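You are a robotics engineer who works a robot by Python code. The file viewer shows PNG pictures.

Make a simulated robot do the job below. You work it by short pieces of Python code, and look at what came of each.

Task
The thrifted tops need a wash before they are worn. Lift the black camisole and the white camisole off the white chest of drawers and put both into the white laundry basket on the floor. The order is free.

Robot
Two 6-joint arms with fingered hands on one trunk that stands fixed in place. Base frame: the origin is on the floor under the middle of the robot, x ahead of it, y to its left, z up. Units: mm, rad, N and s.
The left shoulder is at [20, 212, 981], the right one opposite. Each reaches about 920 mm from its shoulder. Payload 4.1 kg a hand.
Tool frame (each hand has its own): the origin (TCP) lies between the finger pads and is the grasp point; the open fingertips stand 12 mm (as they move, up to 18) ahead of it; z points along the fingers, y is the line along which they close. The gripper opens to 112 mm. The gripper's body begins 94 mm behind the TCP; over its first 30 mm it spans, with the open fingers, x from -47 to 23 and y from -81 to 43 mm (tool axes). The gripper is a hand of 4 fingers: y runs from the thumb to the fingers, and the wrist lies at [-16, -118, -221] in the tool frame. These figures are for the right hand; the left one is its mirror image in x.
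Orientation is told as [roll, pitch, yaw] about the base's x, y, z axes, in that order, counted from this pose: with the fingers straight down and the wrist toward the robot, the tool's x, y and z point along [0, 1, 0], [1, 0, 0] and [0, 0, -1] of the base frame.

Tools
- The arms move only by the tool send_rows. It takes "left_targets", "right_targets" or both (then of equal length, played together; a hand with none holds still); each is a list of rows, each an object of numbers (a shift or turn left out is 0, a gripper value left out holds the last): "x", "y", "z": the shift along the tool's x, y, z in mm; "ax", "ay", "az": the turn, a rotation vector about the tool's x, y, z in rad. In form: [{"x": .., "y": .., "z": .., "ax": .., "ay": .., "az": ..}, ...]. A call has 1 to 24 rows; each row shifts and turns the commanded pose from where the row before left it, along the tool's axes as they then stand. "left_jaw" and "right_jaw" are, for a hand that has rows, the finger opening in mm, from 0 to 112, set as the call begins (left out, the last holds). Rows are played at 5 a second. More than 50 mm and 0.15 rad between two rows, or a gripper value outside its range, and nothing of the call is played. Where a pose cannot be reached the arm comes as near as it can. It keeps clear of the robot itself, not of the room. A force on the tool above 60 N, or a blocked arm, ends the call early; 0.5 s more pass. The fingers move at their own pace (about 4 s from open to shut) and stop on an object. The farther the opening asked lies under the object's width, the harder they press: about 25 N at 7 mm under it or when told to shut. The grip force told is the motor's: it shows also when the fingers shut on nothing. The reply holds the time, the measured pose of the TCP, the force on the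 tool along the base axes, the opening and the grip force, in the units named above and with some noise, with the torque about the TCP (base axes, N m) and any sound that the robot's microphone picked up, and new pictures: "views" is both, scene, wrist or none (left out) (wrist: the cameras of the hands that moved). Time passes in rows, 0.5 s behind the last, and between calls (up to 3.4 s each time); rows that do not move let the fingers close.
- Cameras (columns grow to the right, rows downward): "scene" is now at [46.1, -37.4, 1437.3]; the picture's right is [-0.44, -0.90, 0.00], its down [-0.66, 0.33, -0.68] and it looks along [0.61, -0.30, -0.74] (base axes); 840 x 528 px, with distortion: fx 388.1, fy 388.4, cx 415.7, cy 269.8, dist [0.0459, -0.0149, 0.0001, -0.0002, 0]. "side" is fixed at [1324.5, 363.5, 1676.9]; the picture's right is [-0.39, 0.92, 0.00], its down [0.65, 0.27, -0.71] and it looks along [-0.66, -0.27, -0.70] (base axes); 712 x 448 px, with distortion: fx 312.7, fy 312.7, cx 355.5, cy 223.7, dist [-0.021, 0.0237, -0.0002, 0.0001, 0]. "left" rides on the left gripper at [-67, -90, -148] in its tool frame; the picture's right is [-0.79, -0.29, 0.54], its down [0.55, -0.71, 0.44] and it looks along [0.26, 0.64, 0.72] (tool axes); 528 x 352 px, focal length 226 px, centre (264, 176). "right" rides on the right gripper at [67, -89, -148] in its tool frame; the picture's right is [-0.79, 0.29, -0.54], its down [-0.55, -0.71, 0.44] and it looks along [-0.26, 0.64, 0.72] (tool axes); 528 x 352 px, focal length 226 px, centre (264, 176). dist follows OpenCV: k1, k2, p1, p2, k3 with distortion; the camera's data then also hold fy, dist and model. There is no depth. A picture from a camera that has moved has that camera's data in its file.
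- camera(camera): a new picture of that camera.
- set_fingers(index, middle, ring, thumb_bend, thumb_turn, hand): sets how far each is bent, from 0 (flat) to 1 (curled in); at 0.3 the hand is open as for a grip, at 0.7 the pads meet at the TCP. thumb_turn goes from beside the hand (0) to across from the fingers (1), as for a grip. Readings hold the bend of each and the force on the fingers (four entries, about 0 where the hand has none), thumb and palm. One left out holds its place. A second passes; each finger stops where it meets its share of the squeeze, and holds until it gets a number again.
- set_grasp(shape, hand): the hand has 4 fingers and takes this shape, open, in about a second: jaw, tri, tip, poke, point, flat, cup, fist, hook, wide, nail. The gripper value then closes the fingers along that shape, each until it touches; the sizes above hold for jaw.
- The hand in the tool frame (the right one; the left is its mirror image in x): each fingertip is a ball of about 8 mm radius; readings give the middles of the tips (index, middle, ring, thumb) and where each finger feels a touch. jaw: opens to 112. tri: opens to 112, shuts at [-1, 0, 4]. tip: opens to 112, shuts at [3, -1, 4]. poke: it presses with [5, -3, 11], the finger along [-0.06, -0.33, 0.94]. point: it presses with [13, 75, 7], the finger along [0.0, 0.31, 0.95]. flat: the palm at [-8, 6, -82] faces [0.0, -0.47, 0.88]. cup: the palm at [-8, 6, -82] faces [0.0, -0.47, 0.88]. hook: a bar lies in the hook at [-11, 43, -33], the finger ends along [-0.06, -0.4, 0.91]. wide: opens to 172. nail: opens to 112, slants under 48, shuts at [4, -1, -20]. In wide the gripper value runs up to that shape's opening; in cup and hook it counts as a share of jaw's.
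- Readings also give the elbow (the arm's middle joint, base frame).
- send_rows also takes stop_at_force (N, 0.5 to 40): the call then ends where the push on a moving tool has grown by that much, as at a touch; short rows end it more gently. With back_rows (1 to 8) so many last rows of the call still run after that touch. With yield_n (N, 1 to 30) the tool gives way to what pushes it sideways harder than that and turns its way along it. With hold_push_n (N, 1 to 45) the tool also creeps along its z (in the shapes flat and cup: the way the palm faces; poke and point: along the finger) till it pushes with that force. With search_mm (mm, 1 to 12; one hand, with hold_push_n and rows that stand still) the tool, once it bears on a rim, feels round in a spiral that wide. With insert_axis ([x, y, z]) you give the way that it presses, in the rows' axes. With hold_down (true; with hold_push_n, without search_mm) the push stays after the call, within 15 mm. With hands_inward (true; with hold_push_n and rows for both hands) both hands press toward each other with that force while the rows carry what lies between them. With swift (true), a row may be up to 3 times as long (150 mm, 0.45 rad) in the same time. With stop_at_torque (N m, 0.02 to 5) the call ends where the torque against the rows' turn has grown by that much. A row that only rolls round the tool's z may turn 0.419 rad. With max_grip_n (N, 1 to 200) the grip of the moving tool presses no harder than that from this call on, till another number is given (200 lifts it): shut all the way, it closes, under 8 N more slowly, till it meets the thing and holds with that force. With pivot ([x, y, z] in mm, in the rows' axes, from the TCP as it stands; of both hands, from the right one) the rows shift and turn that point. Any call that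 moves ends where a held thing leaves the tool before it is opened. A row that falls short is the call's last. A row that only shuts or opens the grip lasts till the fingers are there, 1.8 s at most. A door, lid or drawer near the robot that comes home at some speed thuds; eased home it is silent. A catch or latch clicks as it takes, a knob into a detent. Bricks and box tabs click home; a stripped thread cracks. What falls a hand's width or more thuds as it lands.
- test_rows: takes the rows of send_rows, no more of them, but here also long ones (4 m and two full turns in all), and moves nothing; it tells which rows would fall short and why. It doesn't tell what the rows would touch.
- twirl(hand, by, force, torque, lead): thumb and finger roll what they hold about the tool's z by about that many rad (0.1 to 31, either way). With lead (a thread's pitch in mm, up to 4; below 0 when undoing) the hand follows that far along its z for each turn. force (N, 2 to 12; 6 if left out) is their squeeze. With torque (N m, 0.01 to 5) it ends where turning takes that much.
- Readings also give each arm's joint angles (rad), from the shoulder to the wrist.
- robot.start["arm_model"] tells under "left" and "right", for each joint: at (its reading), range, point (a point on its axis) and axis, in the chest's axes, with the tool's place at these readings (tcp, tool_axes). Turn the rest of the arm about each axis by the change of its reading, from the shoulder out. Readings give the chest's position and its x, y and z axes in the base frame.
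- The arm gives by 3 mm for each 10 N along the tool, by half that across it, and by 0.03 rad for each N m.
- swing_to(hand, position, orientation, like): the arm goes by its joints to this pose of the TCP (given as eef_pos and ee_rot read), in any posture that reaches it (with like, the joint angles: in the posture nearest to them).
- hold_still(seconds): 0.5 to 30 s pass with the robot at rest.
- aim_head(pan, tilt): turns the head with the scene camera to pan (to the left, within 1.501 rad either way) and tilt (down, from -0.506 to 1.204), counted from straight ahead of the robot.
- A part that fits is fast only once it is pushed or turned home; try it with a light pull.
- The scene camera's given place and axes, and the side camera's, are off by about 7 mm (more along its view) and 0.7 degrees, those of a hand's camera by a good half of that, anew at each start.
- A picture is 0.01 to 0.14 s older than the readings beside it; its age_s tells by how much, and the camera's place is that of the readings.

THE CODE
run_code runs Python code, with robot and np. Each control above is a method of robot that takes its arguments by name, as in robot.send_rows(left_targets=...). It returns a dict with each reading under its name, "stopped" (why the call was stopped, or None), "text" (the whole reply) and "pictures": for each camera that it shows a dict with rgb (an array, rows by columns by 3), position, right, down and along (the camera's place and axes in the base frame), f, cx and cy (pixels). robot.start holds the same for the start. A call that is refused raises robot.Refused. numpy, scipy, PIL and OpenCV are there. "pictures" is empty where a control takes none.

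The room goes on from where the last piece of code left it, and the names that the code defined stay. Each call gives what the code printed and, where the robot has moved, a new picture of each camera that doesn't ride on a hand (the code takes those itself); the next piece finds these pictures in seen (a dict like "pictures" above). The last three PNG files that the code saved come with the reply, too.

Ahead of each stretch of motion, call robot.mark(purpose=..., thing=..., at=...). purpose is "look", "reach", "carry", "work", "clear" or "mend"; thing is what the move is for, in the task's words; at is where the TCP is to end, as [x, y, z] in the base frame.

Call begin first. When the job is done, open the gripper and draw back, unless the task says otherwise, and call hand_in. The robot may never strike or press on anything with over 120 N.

Request:
begin()

```text
The code runs in /workdir/runs/start0.
clock: 0.0
left_eef_pos: [393.0, 13.2, 1184.8]
left_ee_rot: [-0.001, -0.001, -0.388]
left_ft_force: [-0.9, -0.3, -0.9]
left_torque: [0.01, 0.0, 0.04]
left_width: 111.9
left_finger_force: 0.1
left_shape: jaw
left_bend: [0.3, 0.3, 0.3, 0.3, 0.97]
left_finger forces: [0.1, 0.0, 0.1, 0.0, 0.0, 0.1]
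left_fingertips: [[-12.0, 62.6, 4.5], [11.3, 64.1, 3.9], [33.5, 64.1, -0.5], [0.5, -63.2, 2.0]]
left_joint angles: [-0.932, 0.15, 0.0, 1.707, -0.595, 1.037, 0.684]
left_elbow: [75.6, 268.9, 1345.2]
right_eef_pos: [305.5, -348.7, 1277.9]
right_ee_rot: [0.0, 0.001, -0.385]
right_ft_force: [0.5, 0.2, 0.8]
right_torque: [0.01, 0.02, 0.02]
right_width: 111.4
right_finger_force: 0.1
right_shape: jaw
right_bend: [0.3, 0.3, 0.3, 0.3, 0.97]
right_finger forces: [0.1, 0.1, 0.0, 0.0, 0.1, 0.1]
right_fingertips: [[12.1, 63.2, 4.6], [-10.8, 65.2, 3.6], [-33.5, 64.4, 0.0], [0.0, -64.7, 2.2]]
right_joint angles: [-0.658, -0.272, 0.0, 1.562, -0.813, 1.62, 0.791]
right_elbow: [-34.6, -376.0, 1313.6]
chest position: [0.6, 0.3, 980.7]
chest axes: [[1.0, 0.0, 0.0], [0.0, 1.0, 0.0], [0.0, 0.0, 1.0]]
head pan, tilt: [-0.457, 0.829]
at 0 s; pictures: scene, side
```

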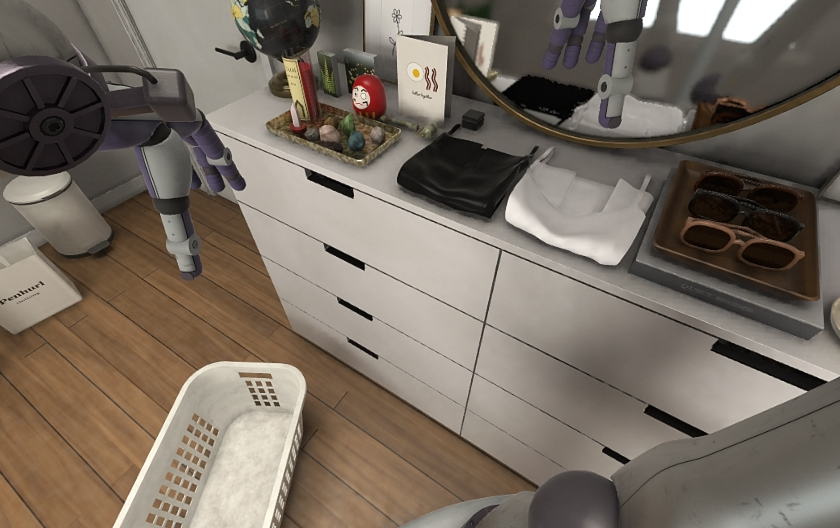

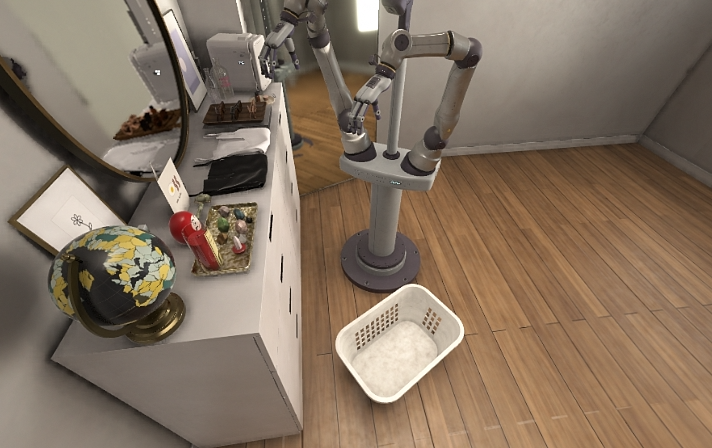

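```python
import cv2, json
from PIL import Image
s=robot.start
print(s.keys())
print(s['arm_model'])
for k,p in s['pictures'].items():
    print(k,{a:b for a,b in p.items() if a!='rgb'})
P0=s['pictures']
def crop(p,box,sc,name):
    im=Image.fromarray(np.asarray(p['rgb']).astype(np.uint8)).crop(box)
    im=im.resize((int(im.width*sc),int(im.height*sc)),Image.BICUBIC); im.save(name)
crop(P0['scene'],(370,90,700,300),4,'a.png')
crop(P0['side'],(150,90,330,290),5,'b.png')
```

```text
dict_keys(['stopped', 'text', 'clock', 'left_eef_pos', 'left_ee_rot', 'left_ft_force', 'left_torque', 'left_width', 'left_finger_force', 'left_shape', 'left_bend', 'left_finger forces', 'left_fingertips', 'left_joint angles', 'left_elbow', 'right_eef_pos', 'right_ee_rot', 'right_ft_force', 'right_torque', 'right_width', 'right_finger_force', 'right_shape', 'right_bend', 'right_finger forces', 'right_fingertips', 'right_joint angles', 'right_elbow', 'chest position', 'chest axes', 'head pan, tilt', 'pictures', 'arm_model'])
{'left': {'at': [-0.93253, 0.1508, 0.0, 1.7078, -0.59568, 1.03673, 0.68399], 'range': [[-2.25147, 2.25147], [-1.46608, 2.05949], [0.0, 0.0], [0.03491, 2.56563], [-2.86234, 2.86234], [-2.00713, 2.00713], [-3.00197, 3.00197]], 'point': [[20.0, 156.6, -151.4], [20.0, 211.9, 0.0], [30.0, 237.1, 108.3], [74.7, 267.0, 365.9], [132.2, 197.4, 401.2], [288.8, 73.7, 424.5], [327.9, 57.6, 368.7]], 'axis': [[0.0, 0.3429, 0.9394], [0.8032, 0.5596, -0.2043], [0.0, 0.0, 0.0], [0.8032, 0.5596, -0.2043], [-0.5713, 0.8208, 0.0025], [0.7597, 0.5276, 0.3801], [-0.5582, 0.2293, 0.7974]], 'slides': [False, False, False, False, False, False, False], 'tcp': [392.3, 13.2, 203.4], 'tool_axes': [[0.378, 0.9258, -0.0016], [0.9258, -0.378, 0.0021], [0.0013, -0.0023, -1.0]]}, 'right': {'at': [-0.65781, -0.27262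, 0.0, 1.56224, -0.81385, 1.61932, 0.78994], 'range': [[-2.25147, 2.25147], [-1.46608, 2.05949], [0.0, 0.0], [0.03491, 2.56563], [-2.86234, 2.86234], [-2.00713, 2.00713], [-3.00197, 3.00197]], 'point': [[20.0, -156.6, -151.4], [20.0, -211.9, 0.0], [-3.8, -266.1, 94.7], [-31.6, -375.6, 332.3], [28.7, -352.4, 404.4], [190.2, -319.3, 519.4], [229.2, -335.2, 463.5]], 'axis': [[0.0, 0.3429, -0.9394], [-0.6113, 0.7434, 0.2714], [0.0, 0.0, 0.0], [-0.6113, 0.7434, 0.2714], [0.7603, 0.4566, 0.4619], [-0.2603, 0.8658, -0.4275], [0.5575, -0.2267, -0.7986]], 'slides': [False, False, False, False, False, False, False], 'tcp': [305.9, -348.6, 298.0], 'tool_axes': [[0.3768, 0.9263, 0.0], [0.9263, -0.3768, 0.0], [0.0, 0.0, -1.0]]}}
scene {'position': array([  46.1,  -37.4, 1437.3]), 'right': array([-0.4418, -0.8971,  0.    ]), 'down': array([-0.6609,  0.3255, -0.6762]), 'along': array([ 0.6066, -0.2988, -0.7367]), 'f': 388.1, 'cx': 415.7, 'cy': 269.8, 'fy': 388.4, 'dist': array([ 0.0459, -0.0149,  0.0001, -0.0002,  0.    ]), 'model': 'radial', 'age_s': 0.039}
right {'position': array([ 248.6, -252.5, 1425.5]), 'right': array([-0.0342, -0.8427,  0.5372]), 'down': array([-0.8662, -0.2432, -0.4365]), 'along': array([ 0.4985, -0.4802, -0.7217]), 'f': 226.5, 'cx': 264.0, 'cy': 176.0, 'age_s': 0.028}
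left {'position': array([ 282.8,  -15.2, 1332.6]), 'right': array([-0.5642, -0.6268, -0.5375]), 'down': array([-0.4488,  0.7792, -0.4376]), 'along': array([ 0.693 , -0.0056, -0.7208]), 'f': 226.5, 'cx': 264.0, 'cy': 176.0, 'age_s': 0.021}
side {'position': array([1324.5,  363.5, 1676.9]), 'right': array([-0.3851,  0.9229,  0.    ]), 'down': array([ 0.6466,  0.2698, -0.7135]), 'along': array([-0.6585, -0.2748, -0.7007]), 'f': 312.7, 'cx': 355.5, 'cy': 223.7, 'fy': 312.7, 'dist': array([-0.021 ,  0.0237, -0.0002,  0.0001,  0.    ]), 'model': 'radial', 'age_s': 0.042}
at 0 s; pictures: a.png, b.png
```

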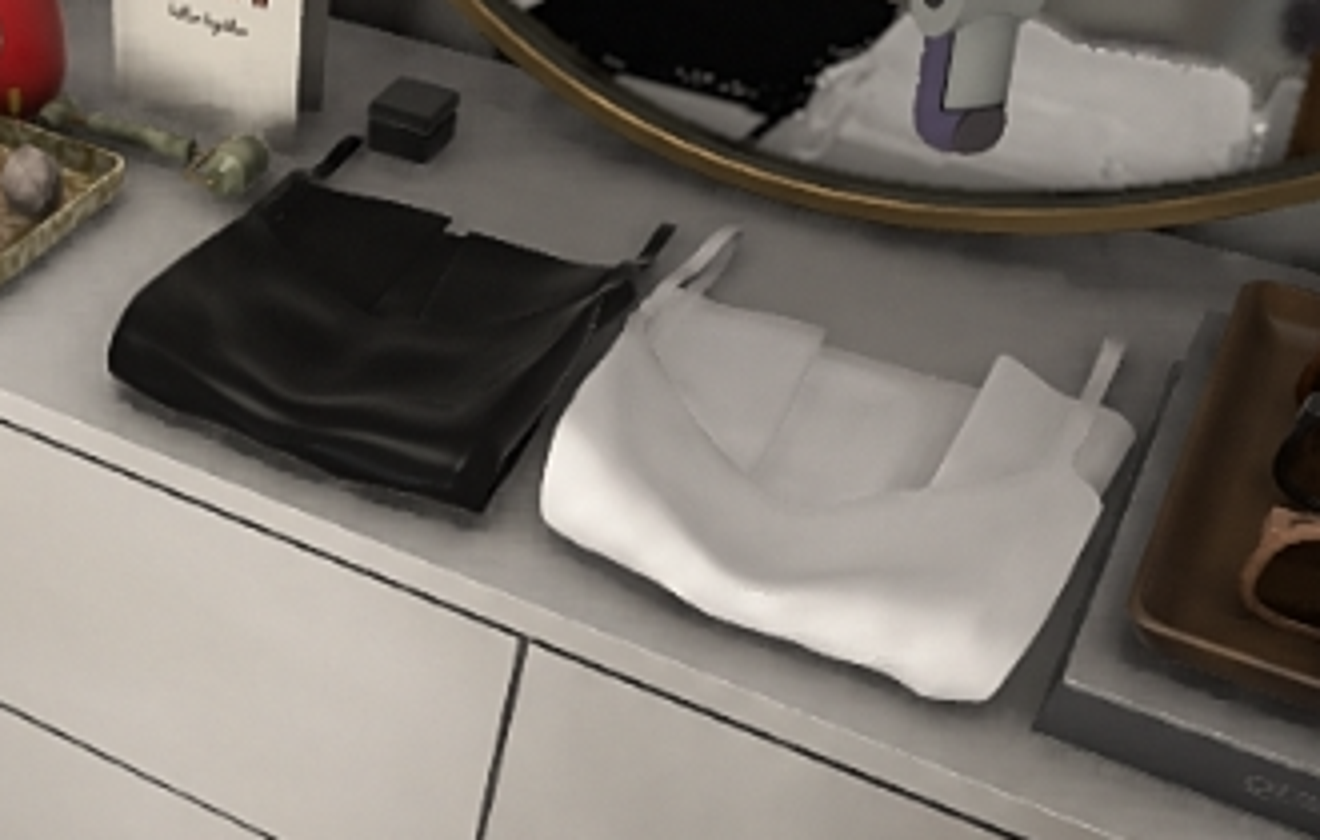

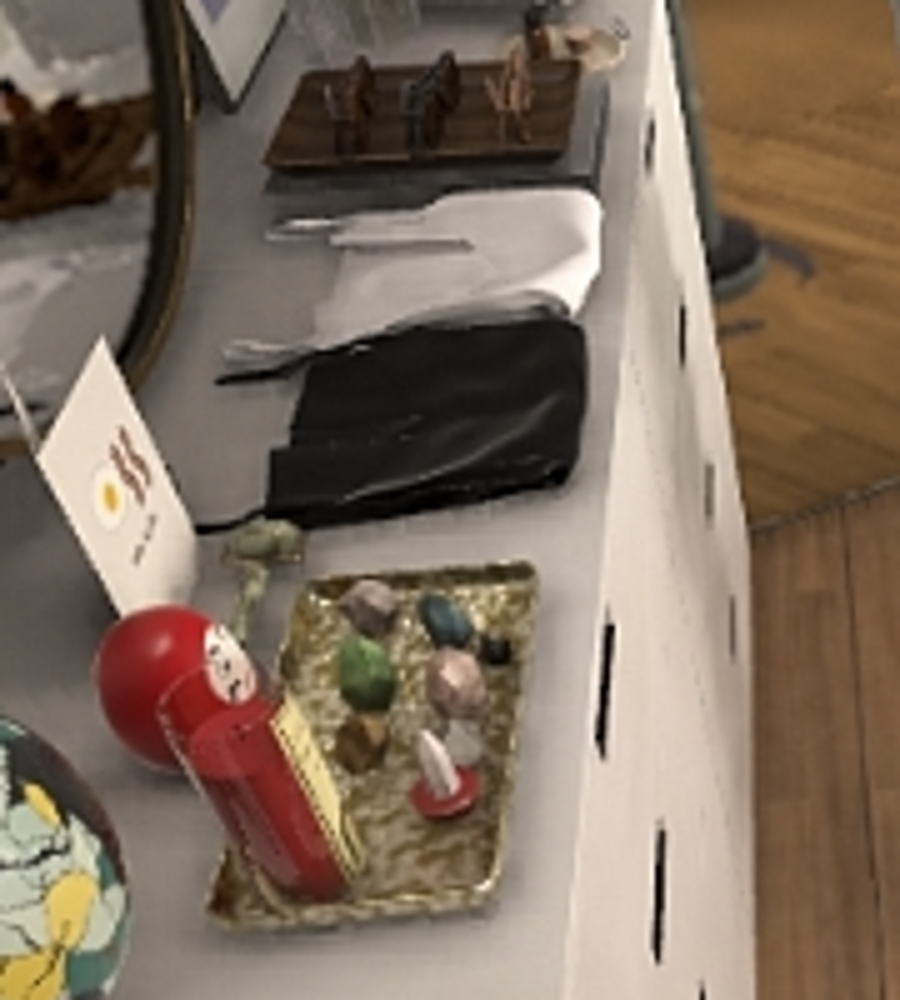

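```python
def ray(p,u,v):
    K=np.array([[p['f'],0,p['cx']],[0,p.get('fy',p['f']),p['cy']],[0,0,1]])
    d=np.array(p.get('dist',np.zeros(5)),float)
    xy=cv2.undistortPoints(np.array([[[u,v]]],float),K,d)[0,0]
    r=xy[0]*np.array(p['right'])+xy[1]*np.array(p['down'])+np.array(p['along'])
    return np.array(p['position'],float), r/np.linalg.norm(r)
def onz(p,u,v,z):
    o,r=ray(p,u,v); return o+r*(z-o[2])/r[2]
def tri(*obs):
    A=np.zeros((3,3));b=np.zeros(3);rs=[]
    for p,u,v in obs:
        o,r=ray(p,u,v);M=np.eye(3)-np.outer(r,r);A+=M;b+=M@o;rs.append((o,M))
    X=np.linalg.solve(A,b)
    return X.round(1),[round(float(np.linalg.norm(M@(X-o))),1) for o,M in rs]
def proj(p,X):
    X=np.atleast_2d(np.array(X,float))-p['position']
    c=np.stack([X@p['right'],X@p['down'],X@p['along']],1)
    K=np.array([[p['f'],0,p['cx']],[0,p.get('fy',p['f']),p['cy']],[0,0,1]])
    d=np.array(p.get('dist',np.zeros(5)),float)
    return cv2.projectPoints(c,np.zeros(3),np.zeros(3),K,d)[0][:,0]
sc,sd=P0['scene'],P0['side']
A=lambda u,v:(sc,370+u/4-.4,90+v/4-.4)
B=lambda u,v:(sd,150+u/5-.4,90+v/5-.4)
print('black strap R',tri(A(668,226),B(218,381)))
print('white strap L',tri(A(735,230),B(224,349)))
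print('white strap R',tri(A(1116,342),B(268,230)))
print('tray corner',tri(A(122,160),B(533,567)))
print('black corner',tri(A(115,370),B(572,480)))
print('card top',tri((sc,397,36),B(103,338)),tri((sc,447,46),B(103,338)))
crop(P0['left'],(0,0,528,352),2,'a.png')
crop(P0['right'],(0,0,528,352),2,'b.png')
crop(P0['side'],(200,0,520,448),3,'c.png')
```

```text
black strap R (array([ 624.2, -614.4,  990.2]), [2.0, 2.0])
white strap L (array([ 594.8, -632.8,  997.6]), [2.5, 2.5])
white strap R (array([ 432.8, -732.7,  996.2]), [0.6, 0.6])
tray corner (array([ 715. , -294.5, 1019.7]), [50.8, 50.8])
black corner (array([ 628.8, -284.2,  995.3]), [3.9, 3.9])
card top (array([ 833.1, -391.8, 1190.6]), [14.2, 14.2]) (array([ 788. , -471.4, 1159.9]), [1.8, 1.8])
at 0 s; pictures: a.png, b.png, c.png
```

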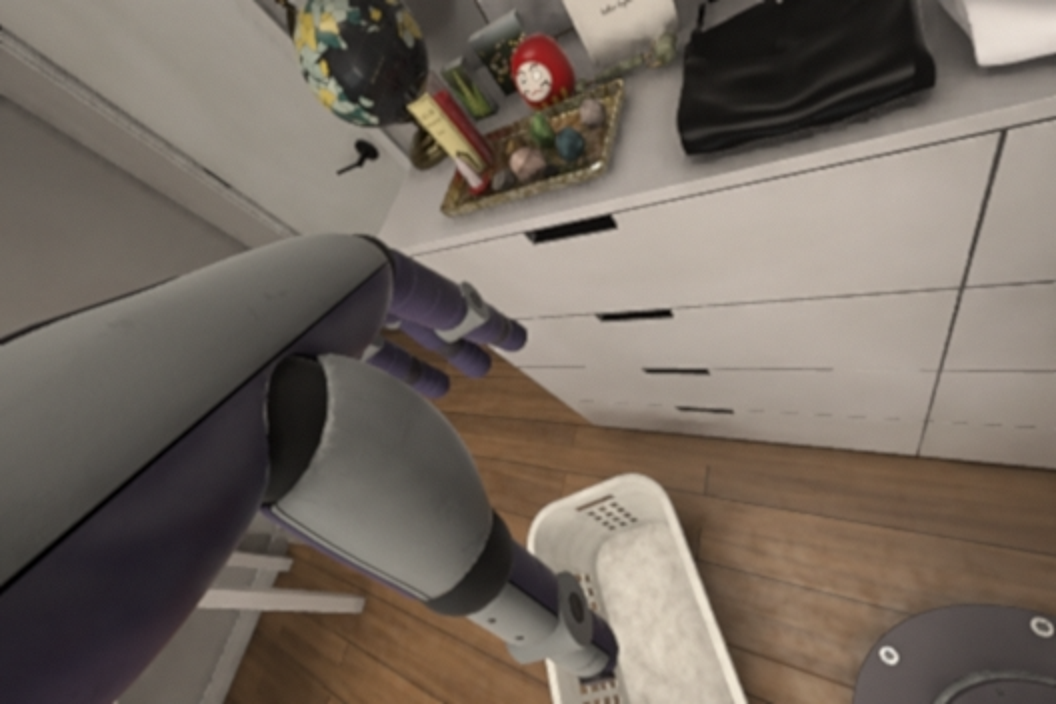

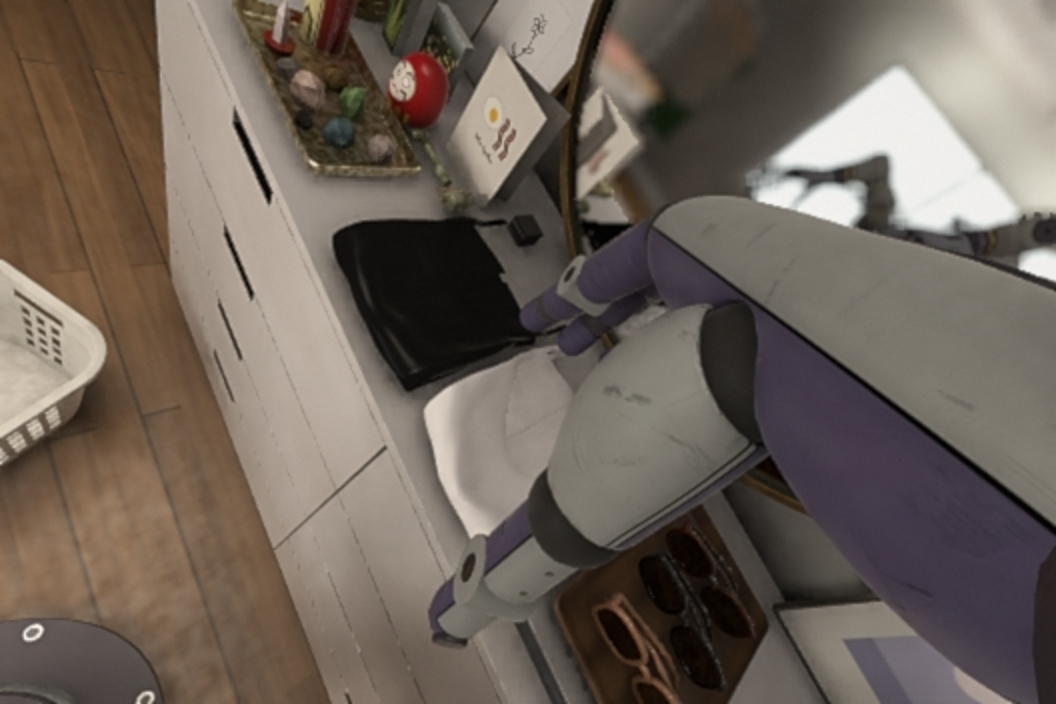

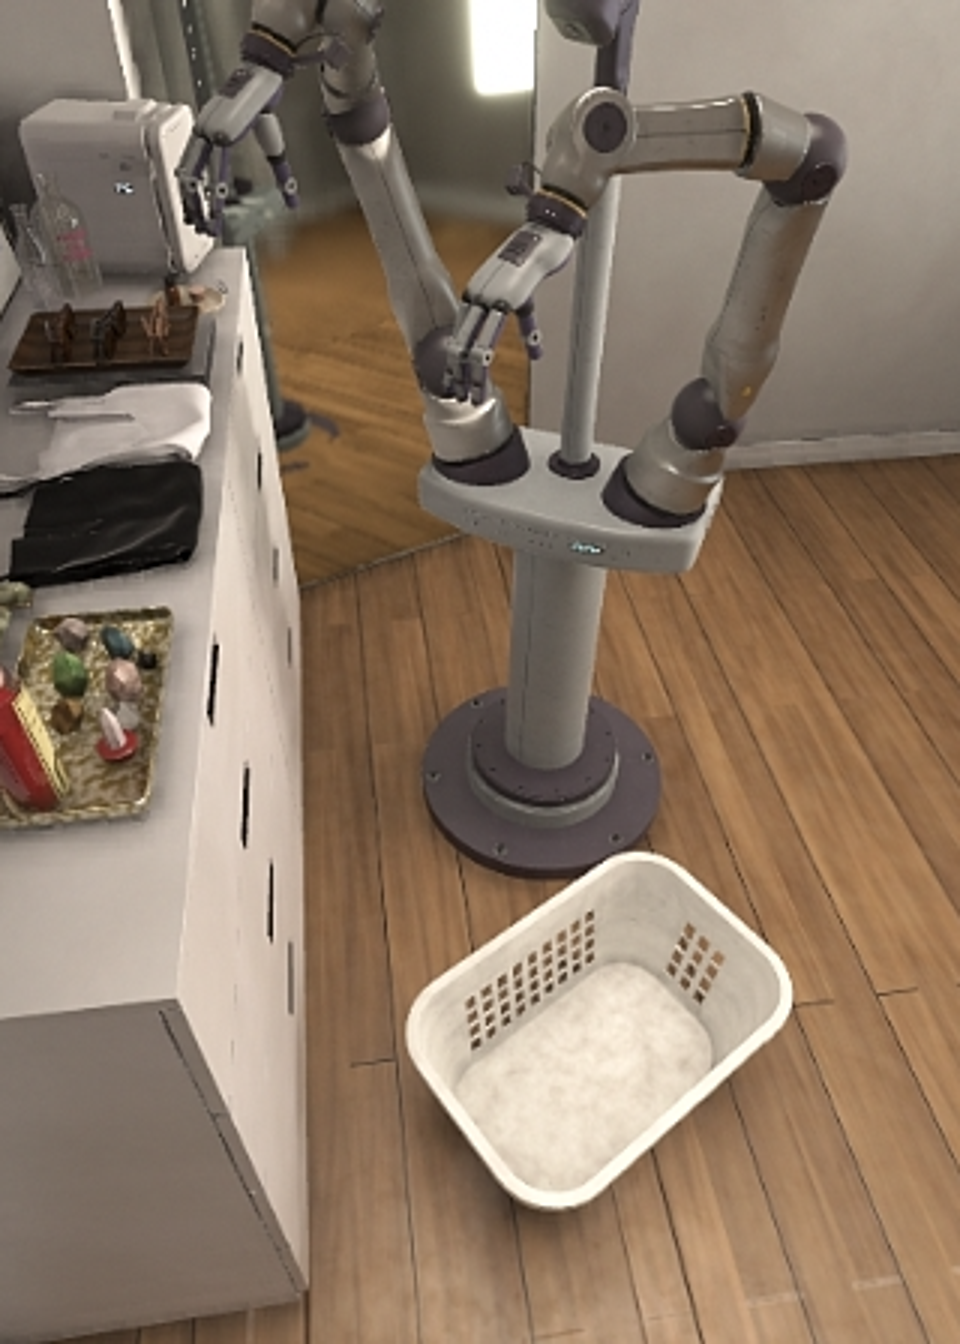

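```python
L,R=P0['left'],P0['right']
Lh=lambda u,v:(L,u/2-.25,v/2-.25)
Rh=lambda u,v:(R,u/2-.25,v/2-.25)
print('drawer T',tri(A(525,641),Lh(1004,131),Rh(385,447)))
print('black front R corner',tri(A(484,512),Lh(934,85),Rh(409,390)))
print('black front L corner',tri(A(112,372),Lh(686,152),Rh(334,243)))
print('notch',tri(A(455,232),Rh(502,275),B(288,447)))
print('box',tri(A(415,103),Rh(526,226)))
def ortho(p,z,x0,x1,y0,y1,res):
    xs=np.arange(x1,x0,-res);ys=np.arange(y1,y0,-res)
    Y,X=np.meshgrid(ys,xs)
    pts=np.stack([X.ravel(),Y.ravel(),np.full(X.size,z)],1)
    uv=proj(p,pts).reshape(X.shape+(2,)).astype(np.float32)
    im=cv2.remap(np.asarray(p['rgb']).astype(np.uint8),uv[...,0],uv[...,1],cv2.INTER_CUBIC)
    im=np.ascontiguousarray(im)
    for x in range(int(np.ceil(x0/100))*100,x1,100):
        r=int((x1-x)/res);cv2.line(im,(0,r),(im.shape[1],r),(0,255,255),1);cv2.putText(im,f'x{x}',(2,r-2),0,.45,(255,255,0),1)
    for y in range(int(np.ceil(y0/100))*100,y1,100):
        c=int((y1-y)/res);cv2.line(im,(c,0),(c,im.shape[0]),(0,255,255),1);cv2.putText(im,f'y{y}',(c+2,12),0,.45,(255,255,0),1)
    return im
Image.fromarray(ortho(sc,990,150,950,-950,-100,.8)).save('a.png')
Image.fromarray(np.hstack([ortho(p,990,150,950,-950,-100,1.2) for p in (sd,R)])).save('b.png')
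Image.fromarray(np.hstack([ortho(p,290,50,850,-150,600,1.4) for p in (sd,sc,L)])).save('c.png')
```

```text
drawer T (array([ 396.4, -370.2,  976.5]), [5.2, 8.1, 3.4])
black front R corner (array([ 449. , -380.2, 1004.1]), [4.5, 8.2, 3.9])
black front L corner (array([ 608.1, -279.6, 1005.7]), [6.0, 5.1, 2.6])
notch (array([ 669.2, -505.7,  988.8]), [4.7, 2.8, 2.2])
box (array([ 728.4, -515. , 1036.5]), [1.6, 1.6])
at 0 s; pictures: a.png, b.png, c.png
```

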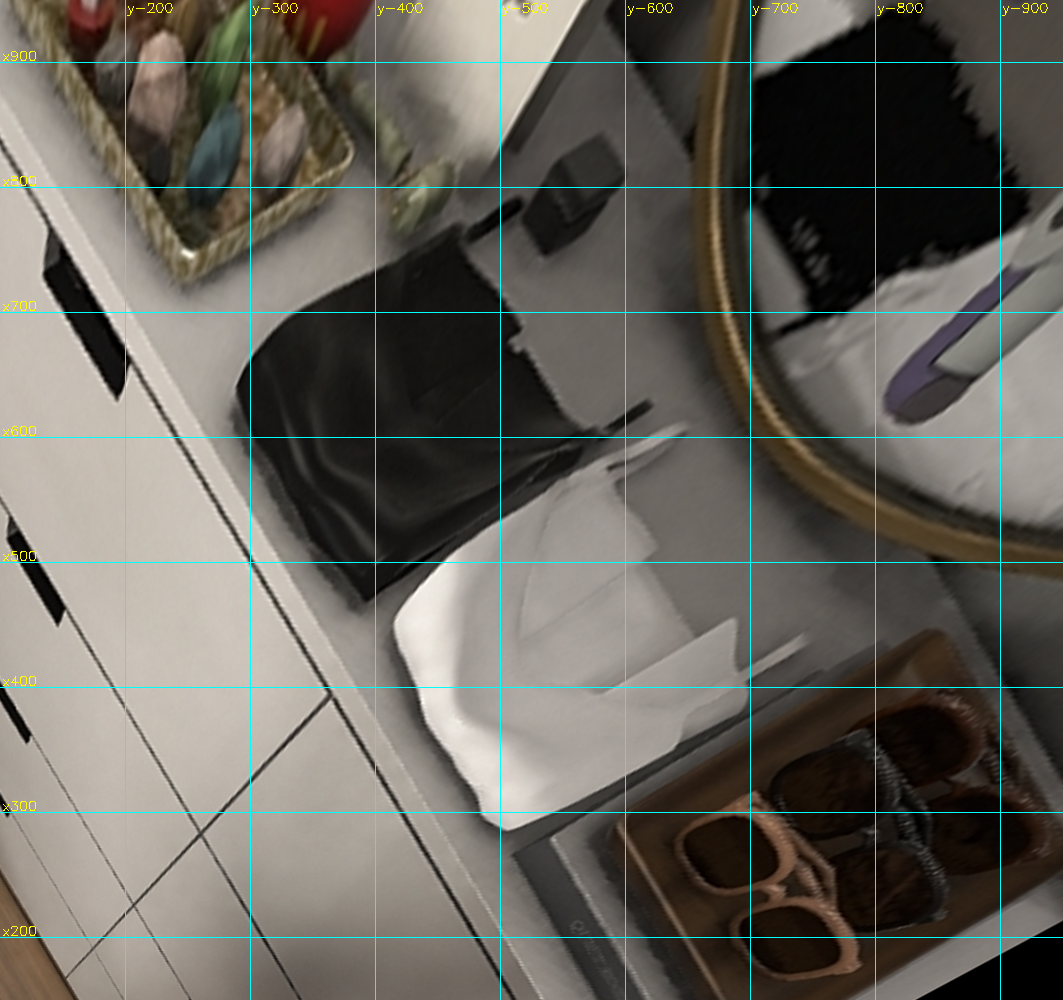

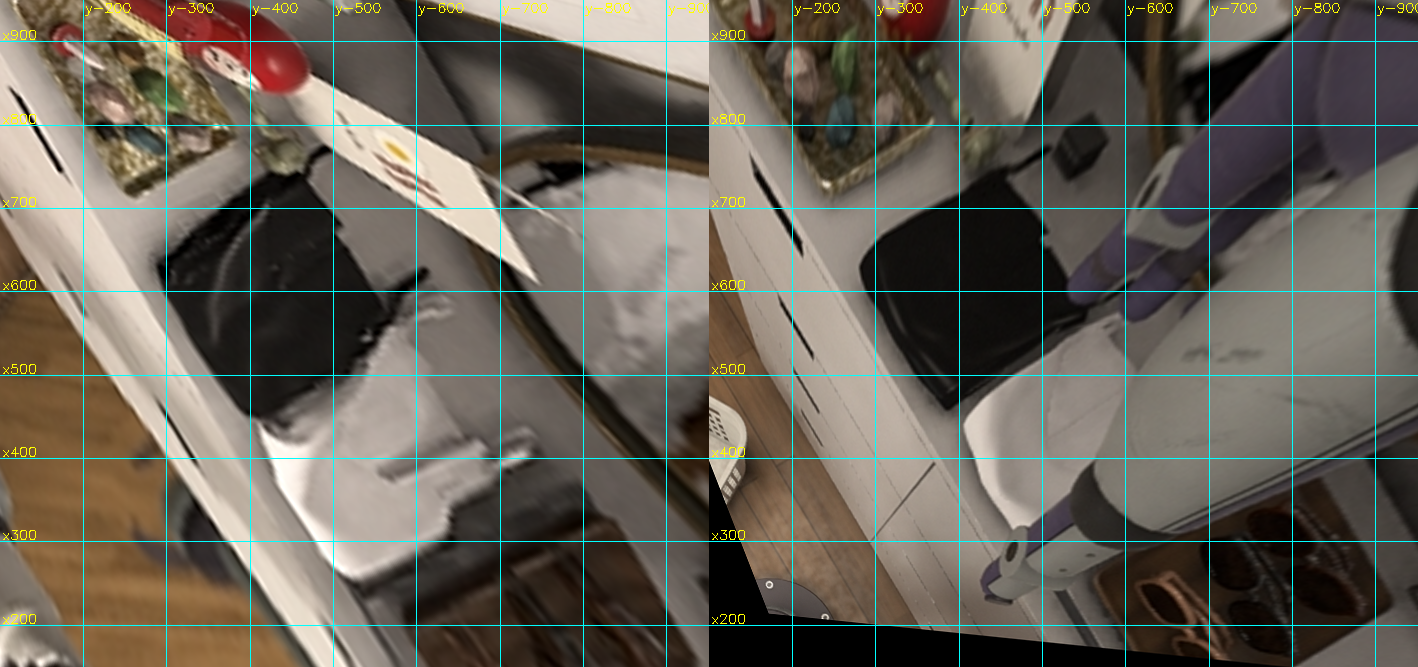

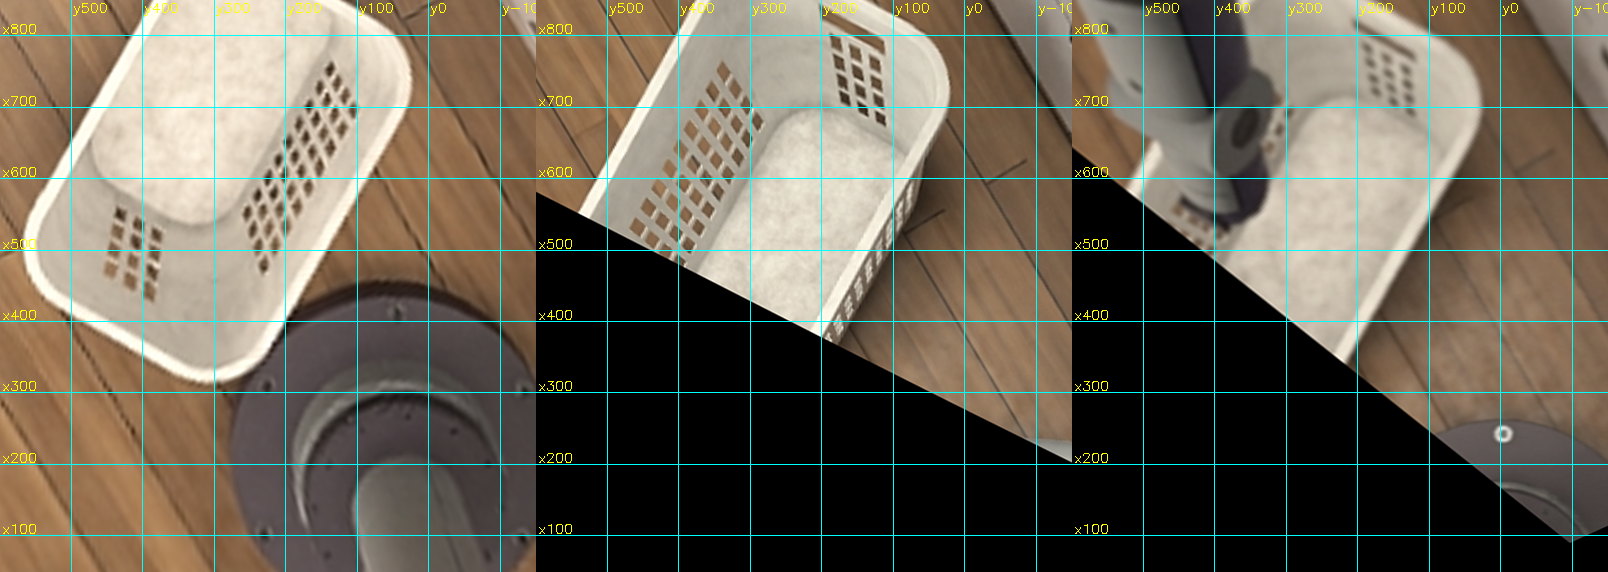

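```python
Image.fromarray(np.hstack([ortho(p,290,250,1000,-50,650,1.2) for p in (sd,sc)])).save('c.png')
from scipy.spatial.transform import Rotation as Rot, Slerp
from scipy.optimize import least_squares
R0=np.array([[0,1,0],[1,0,0],[0,0,-1.]]).T
def Rm(rpy): return Rot.from_euler('xyz',rpy).as_matrix()@R0
def rpy_of(M): return Rot.from_matrix(M@R0.T).as_euler('xyz')
print(Rm(s['right_ee_rot']).T)
CH=np.array(s['chest position'])
def fk(h,q,pts=False):
    m=s['arm_model'][h];Rr=np.eye(3);t=np.zeros(3);ps=[]
    for i in range(7):
        a=np.array(m['axis'][i]);p=np.array(m['point'][i])
        ps.append(Rr@p+t+CH)
        Ri=Rot.from_rotvec(a*(q[i]-m['at'][i])).as_matrix()
        t=Rr@(p-Ri@p)+t;Rr=Rr@Ri
    T=Rr@np.array(m['tcp'])+t+CH;M=Rr@np.array(m['tool_axes']).T
    return (T,M,np.array(ps)) if pts else (T,M)
def ik(h,p,M,q0):
    m=s['arm_model'][h];idx=[0,1,3,4,5,6];rg=np.array(m['range'])[idx]
    def full(x): q=np.zeros(7);q[idx]=x;return q
    def f(x):
        T,N=fk(h,full(x));return np.r_[T-p,300*Rot.from_matrix(N@M.T).as_rotvec()]
    r=least_squares(f,np.clip(np.array(q0)[idx],rg[:,0]+1e-3,rg[:,1]-1e-3),bounds=(rg[:,0],rg[:,1]))
    return full(r.x),np.linalg.norm(r.fun)
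np.set_printoptions(precision=2,suppress=True,linewidth=160)
for h in ('left','right'):
    q0=s[h+'_joint angles'];print(h,fk(h,q0,True))
    for nm,p in (('black',[575,-385,995]),('white',[400,-505,995]),('basket',[600,270,700]),('basket',[600,270,550]),('basket',[600,270,850])):
        for yaw in (-1.4,-1.0,-.6,-.2,.2,.6,1.0):
            q,e=ik(h,np.array(p),Rm([0,0,yaw]),q0)
            print(h,nm,p,yaw,q,round(e,1))
```

```text
[[ 3.75559137e-01  9.26798433e-01  2.71050543e-20]
 [ 9.26797969e-01 -3.75558949e-01 -9.99999833e-04]
 [-9.26798278e-04  3.75559074e-04 -9.99999500e-01]]
left (array([ 392.96,   13.8 , 1184.53]), array([[ 0.38,  0.93,  0.  ],
       [ 0.93, -0.38, -0.  ],
       [-0.  ,  0.  , -1.  ]]), array([[  20.6 ,  156.9 ,  829.3 ],
       [  20.6 ,  212.2 ,  980.7 ],
       [  30.55,  237.48, 1088.99],
       [  75.17,  267.57, 1346.58],
       [ 132.7 ,  198.06, 1382.01],
       [ 289.4 ,   74.53, 1405.54],
       [ 328.51,   58.39, 1349.76]]))
left black [575, -385, 995] -1.4 [-0.86  1.41  0.    0.2   0.09  1.07 -0.57] 82.1
left black [575, -385, 995] -1.0 [-0.91  1.41  0.    0.27 -0.18  0.97 -0.08] 61.2
left black [575, -385, 995] -0.6 [-0.97  1.42  0.    0.34 -0.49  0.97  0.46] 54.3
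left black [575, -385, 995] -0.2 [-1.01  1.44  0.    0.38 -0.73  1.07  0.95] 63.5
left black [575, -385, 995] 0.2 [-1.04  1.46  0.    0.39 -0.85  1.23  1.35] 86.8
left black [575, -385, 995] 0.6 [-1.06  1.47  0.    0.39 -0.88  1.41  1.7 ] 119.3
left black [575, -385, 995] 1.0 [-1.07  1.48  0.    0.38 -0.83  1.57  2.02] 155.9
left white [400, -505, 995] -1.4 [-1.14  1.46  0.    0.22  0.01  1.02 -0.28] 65.0
left white [400, -505, 995] -1.0 [-1.2   1.46  0.    0.3  -0.29  0.97  0.25] 53.0
left white [400, -505, 995] -0.6 [-1.24  1.47  0.    0.35 -0.56  1.03  0.76] 56.7
left white [400, -505, 995] -0.2 [-1.28  1.49  0.    0.38 -0.73  1.17  1.2 ] 75.5
left white [400, -505, 995] 0.2 [-1.31  1.51  0.    0.38 -0.79  1.34  1.56] 105.4
left white [400, -505, 995] 0.6 [-1.32  1.51  0.    0.38 -0.77  1.51  1.89] 141.1
left white [400, -505, 995] 1.0 [-1.32  1.51  0.    0.36 -0.68  1.66  2.22] 177.7
left basket [600, 270, 700] -1.4 [ 0.22  1.12  0.    0.97  0.35  1.04 -1.81] 0.0
left basket [600, 270, 700] -1.0 [ 0.22  1.    0.    1.26  0.46  0.65 -1.62] 0.0
left basket [600, 270, 700] -0.6 [ 0.19  0.92  0.    1.48  0.54  0.27 -1.38] 0.0
left basket [600, 270, 700] -0.2 [ 0.15  0.89  0.    1.62  0.79 -0.08 -1.29] 9.2
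left basket [600, 270, 700] 0.2 [ 0.27  0.89  0.    1.93 -2.66  0.49  2.43] 0.0
left basket [600, 270, 700] 0.6 [ 0.13  0.92  0.    1.97 -2.22  0.71  2.51] 0.0
left basket [600, 270, 700] 1.0 [ 0.    0.98  0.    1.88 -1.78  0.87  2.57] 0.0
left basket [600, 270, 550] -1.4 [ 0.49  1.44  0.    0.88 -2.75 -0.9   0.98] 0.0
left basket [600, 270, 550] -1.0 [ 0.47  1.29  0.    1.36 -2.24 -0.43  0.79] 0.0
left basket [600, 270, 550] -0.6 [ 0.31  1.23  0.    1.6  -0.86 -0.26 -0.11] 0.0
left basket [600, 270, 550] -0.2 [ 0.21  1.23  0.    1.54  0.12 -0.29 -0.65] 0.0
left basket [600, 270, 550] 0.2 [ 0.37  1.24  0.    1.7  -2.86  0.58  2.56] 2.7
left basket [600, 270, 550] 0.6 [ 0.26  1.27  0.    1.74 -2.46  0.79  2.67] 0.0
left basket [600, 270, 550] 1.0 [ 0.14  1.32  0.    1.67 -2.02  0.89  2.75] 0.0
left basket [600, 270, 850] -1.4 [ 0.13  0.89  0.    0.95  0.32  1.25 -1.64] 0.0
left basket [600, 270, 850] -1.0 [ 0.12  0.75  0.    1.26  0.33  0.84 -1.37] 0.0
left basket [600, 270, 850] -0.6 [ 0.08  0.65  0.    1.54  0.19  0.45 -0.92] 0.0
left basket [600, 270, 850] -0.2 [ 0.2   0.57  0.    1.94 -2.15  0.05  1.62] 0.0
left basket [600, 270, 850] 0.2 [ 0.09  0.58  0.    2.01 -2.02  0.37  1.91] 0.0
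left basket [600, 270, 850] 0.6 [-0.04  0.63  0.    1.99 -1.72  0.67  2.07] 0.0
left basket [600, 270, 850] 1.0 [-0.14  0.71  0.    1.86 -1.41  0.93  2.2 ] 0.0
right (array([ 306.52, -347.97, 1278.55]), array([[ 0.38,  0.93, -0.  ],
       [ 0.93, -0.38,  0.  ],
       [ 0.  , -0.  , -1.  ]]), array([[  20.6 , -156.3 ,  829.3 ],
       [  20.6 , -211.6 ,  980.7 ],
       [  -3.14, -265.77, 1075.43],
       [ -30.81, -375.19, 1313.08],
       [  29.5 , -351.96, 1385.16],
       [ 191.04, -318.8 , 1500.08],
       [ 229.98, -334.67, 1444.13]]))
right black [575, -385, 995] -1.4 [-0.11  0.56  0.    1.51 -1.06  1.29  1.92] 0.0
right black [575, -385, 995] -1.0 [-0.06  0.43  0.    1.71 -1.16  0.99  1.68] 0.0
right black [575, -385, 995] -0.6 [ 0.02  0.35  0.    1.8  -1.16  0.69  1.31] 0.0
right black [575, -385, 995] -0.2 [ 0.07  0.33  0.    1.74 -0.81  0.49  0.62] 0.0
right black [575, -385, 995] 0.2 [ 0.13  0.38  0.    1.49 -0.14  0.63 -0.35] 0.0
right black [575, -385, 995] 0.6 [ 0.2   0.49  0.    1.19  0.17  0.97 -0.96] 0.0
right black [575, -385, 995] 1.0 [ 0.24  0.66  0.    0.82  0.28  1.39 -1.31] 0.0
right white [400, -505, 995] -1.4 [ 0.19  0.09  0.    2.1  -1.21  1.02  1.92] 0.0
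right white [400, -505, 995] -1.0 [ 0.3  -0.    0.    2.18 -1.31  0.7   1.59] 0.0
right white [400, -505, 995] -0.6 [ 0.4  -0.04  0.    2.17 -1.11  0.41  1.02] 0.0
right white [400, -505, 995] -0.2 [ 0.43 -0.    0.    1.94 -0.24  0.44 -0.17] 0.0
right white [400, -505, 995] 0.2 [ 0.54  0.09  0.    1.67  0.25  0.76 -0.98] 0.0
right white [400, -505, 995] 0.6 [ 0.6   0.21  0.    1.44  0.36  1.11 -1.4 ] 0.0
right white [400, -505, 995] 1.0 [ 0.6   0.34  0.    1.21  0.36  1.44 -1.68] 0.0
right basket [600, 270, 700] -1.4 [-0.86  1.8   0.    0.37 -0.74  1.5   2.42] 108.1
right basket [600, 270, 700] -1.0 [-0.86  1.81  0.    0.39 -0.87  1.37  2.13] 72.9
right basket [600, 270, 700] -0.6 [-0.85  1.82  0.    0.41 -0.95  1.2   1.83] 36.5
right basket [600, 270, 700] -0.2 [-0.82  1.81  0.    0.41 -0.96  1.01  1.48] 4.0
right basket [600, 270, 700] 0.2 [-0.74  1.56  0.    0.98 -1.23  0.58  1.49] 0.0
right basket [600, 270, 700] 0.6 [-0.67  1.5   0.    1.05 -1.12  0.31  1.02] 0.0
right basket [600, 270, 700] 1.0 [-0.56  1.43  0.    1.24 -1.57  0.    1.06] 28.3
right basket [600, 270, 550] -1.4 [-0.8   1.98  0.    0.38 -0.78  1.29  2.53] 127.1
right basket [600, 270, 550] -1.0 [-0.8   2.    0.    0.41 -0.96  1.16  2.27] 93.6
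right basket [600, 270, 550] -0.6 [-0.78  2.02  0.    0.43 -1.09  1.    2.02] 58.7
right basket [600, 270, 550] -0.2 [-0.73  2.02  0.    0.44 -1.18  0.8   1.72] 27.1
right basket [600, 270, 550] 0.2 [-0.68  2.    0.    0.45 -1.16  0.57  1.33] 4.9
right basket [600, 270, 550] 0.6 [-0.63  1.97  0.    0.45 -0.8   0.37  0.64] 0.6
right basket [600, 270, 550] 1.0 [-0.47  1.79  0.    0.9  -1.72 -0.04  1.13] 24.4
right basket [600, 270, 850] -1.4 [-0.91  1.61  0.    0.37 -0.73  1.67  2.33] 111.5
right basket [600, 270, 850] -1.0 [-0.91  1.62  0.    0.39 -0.85  1.53  2.01] 75.5
right basket [600, 270, 850] -0.6 [-0.9   1.61  0.    0.4  -0.89  1.37  1.68] 39.0
right basket [600, 270, 850] -0.2 [-0.88  1.59  0.    0.4  -0.86  1.19  1.31] 7.3
right basket [600, 270, 850] 0.2 [-0.82  1.36  0.    0.88 -0.88  0.78  1.12] 0.0
right basket [600, 270, 850] 0.6 [-0.77  1.31  0.    0.91 -0.6   0.59  0.53] 0.0
right basket [600, 270, 850] 1.0 [-0.72  1.41  0.    0.54 -0.09  0.81 -0.29] 0.0
at 0 s; pictures: c.png
```

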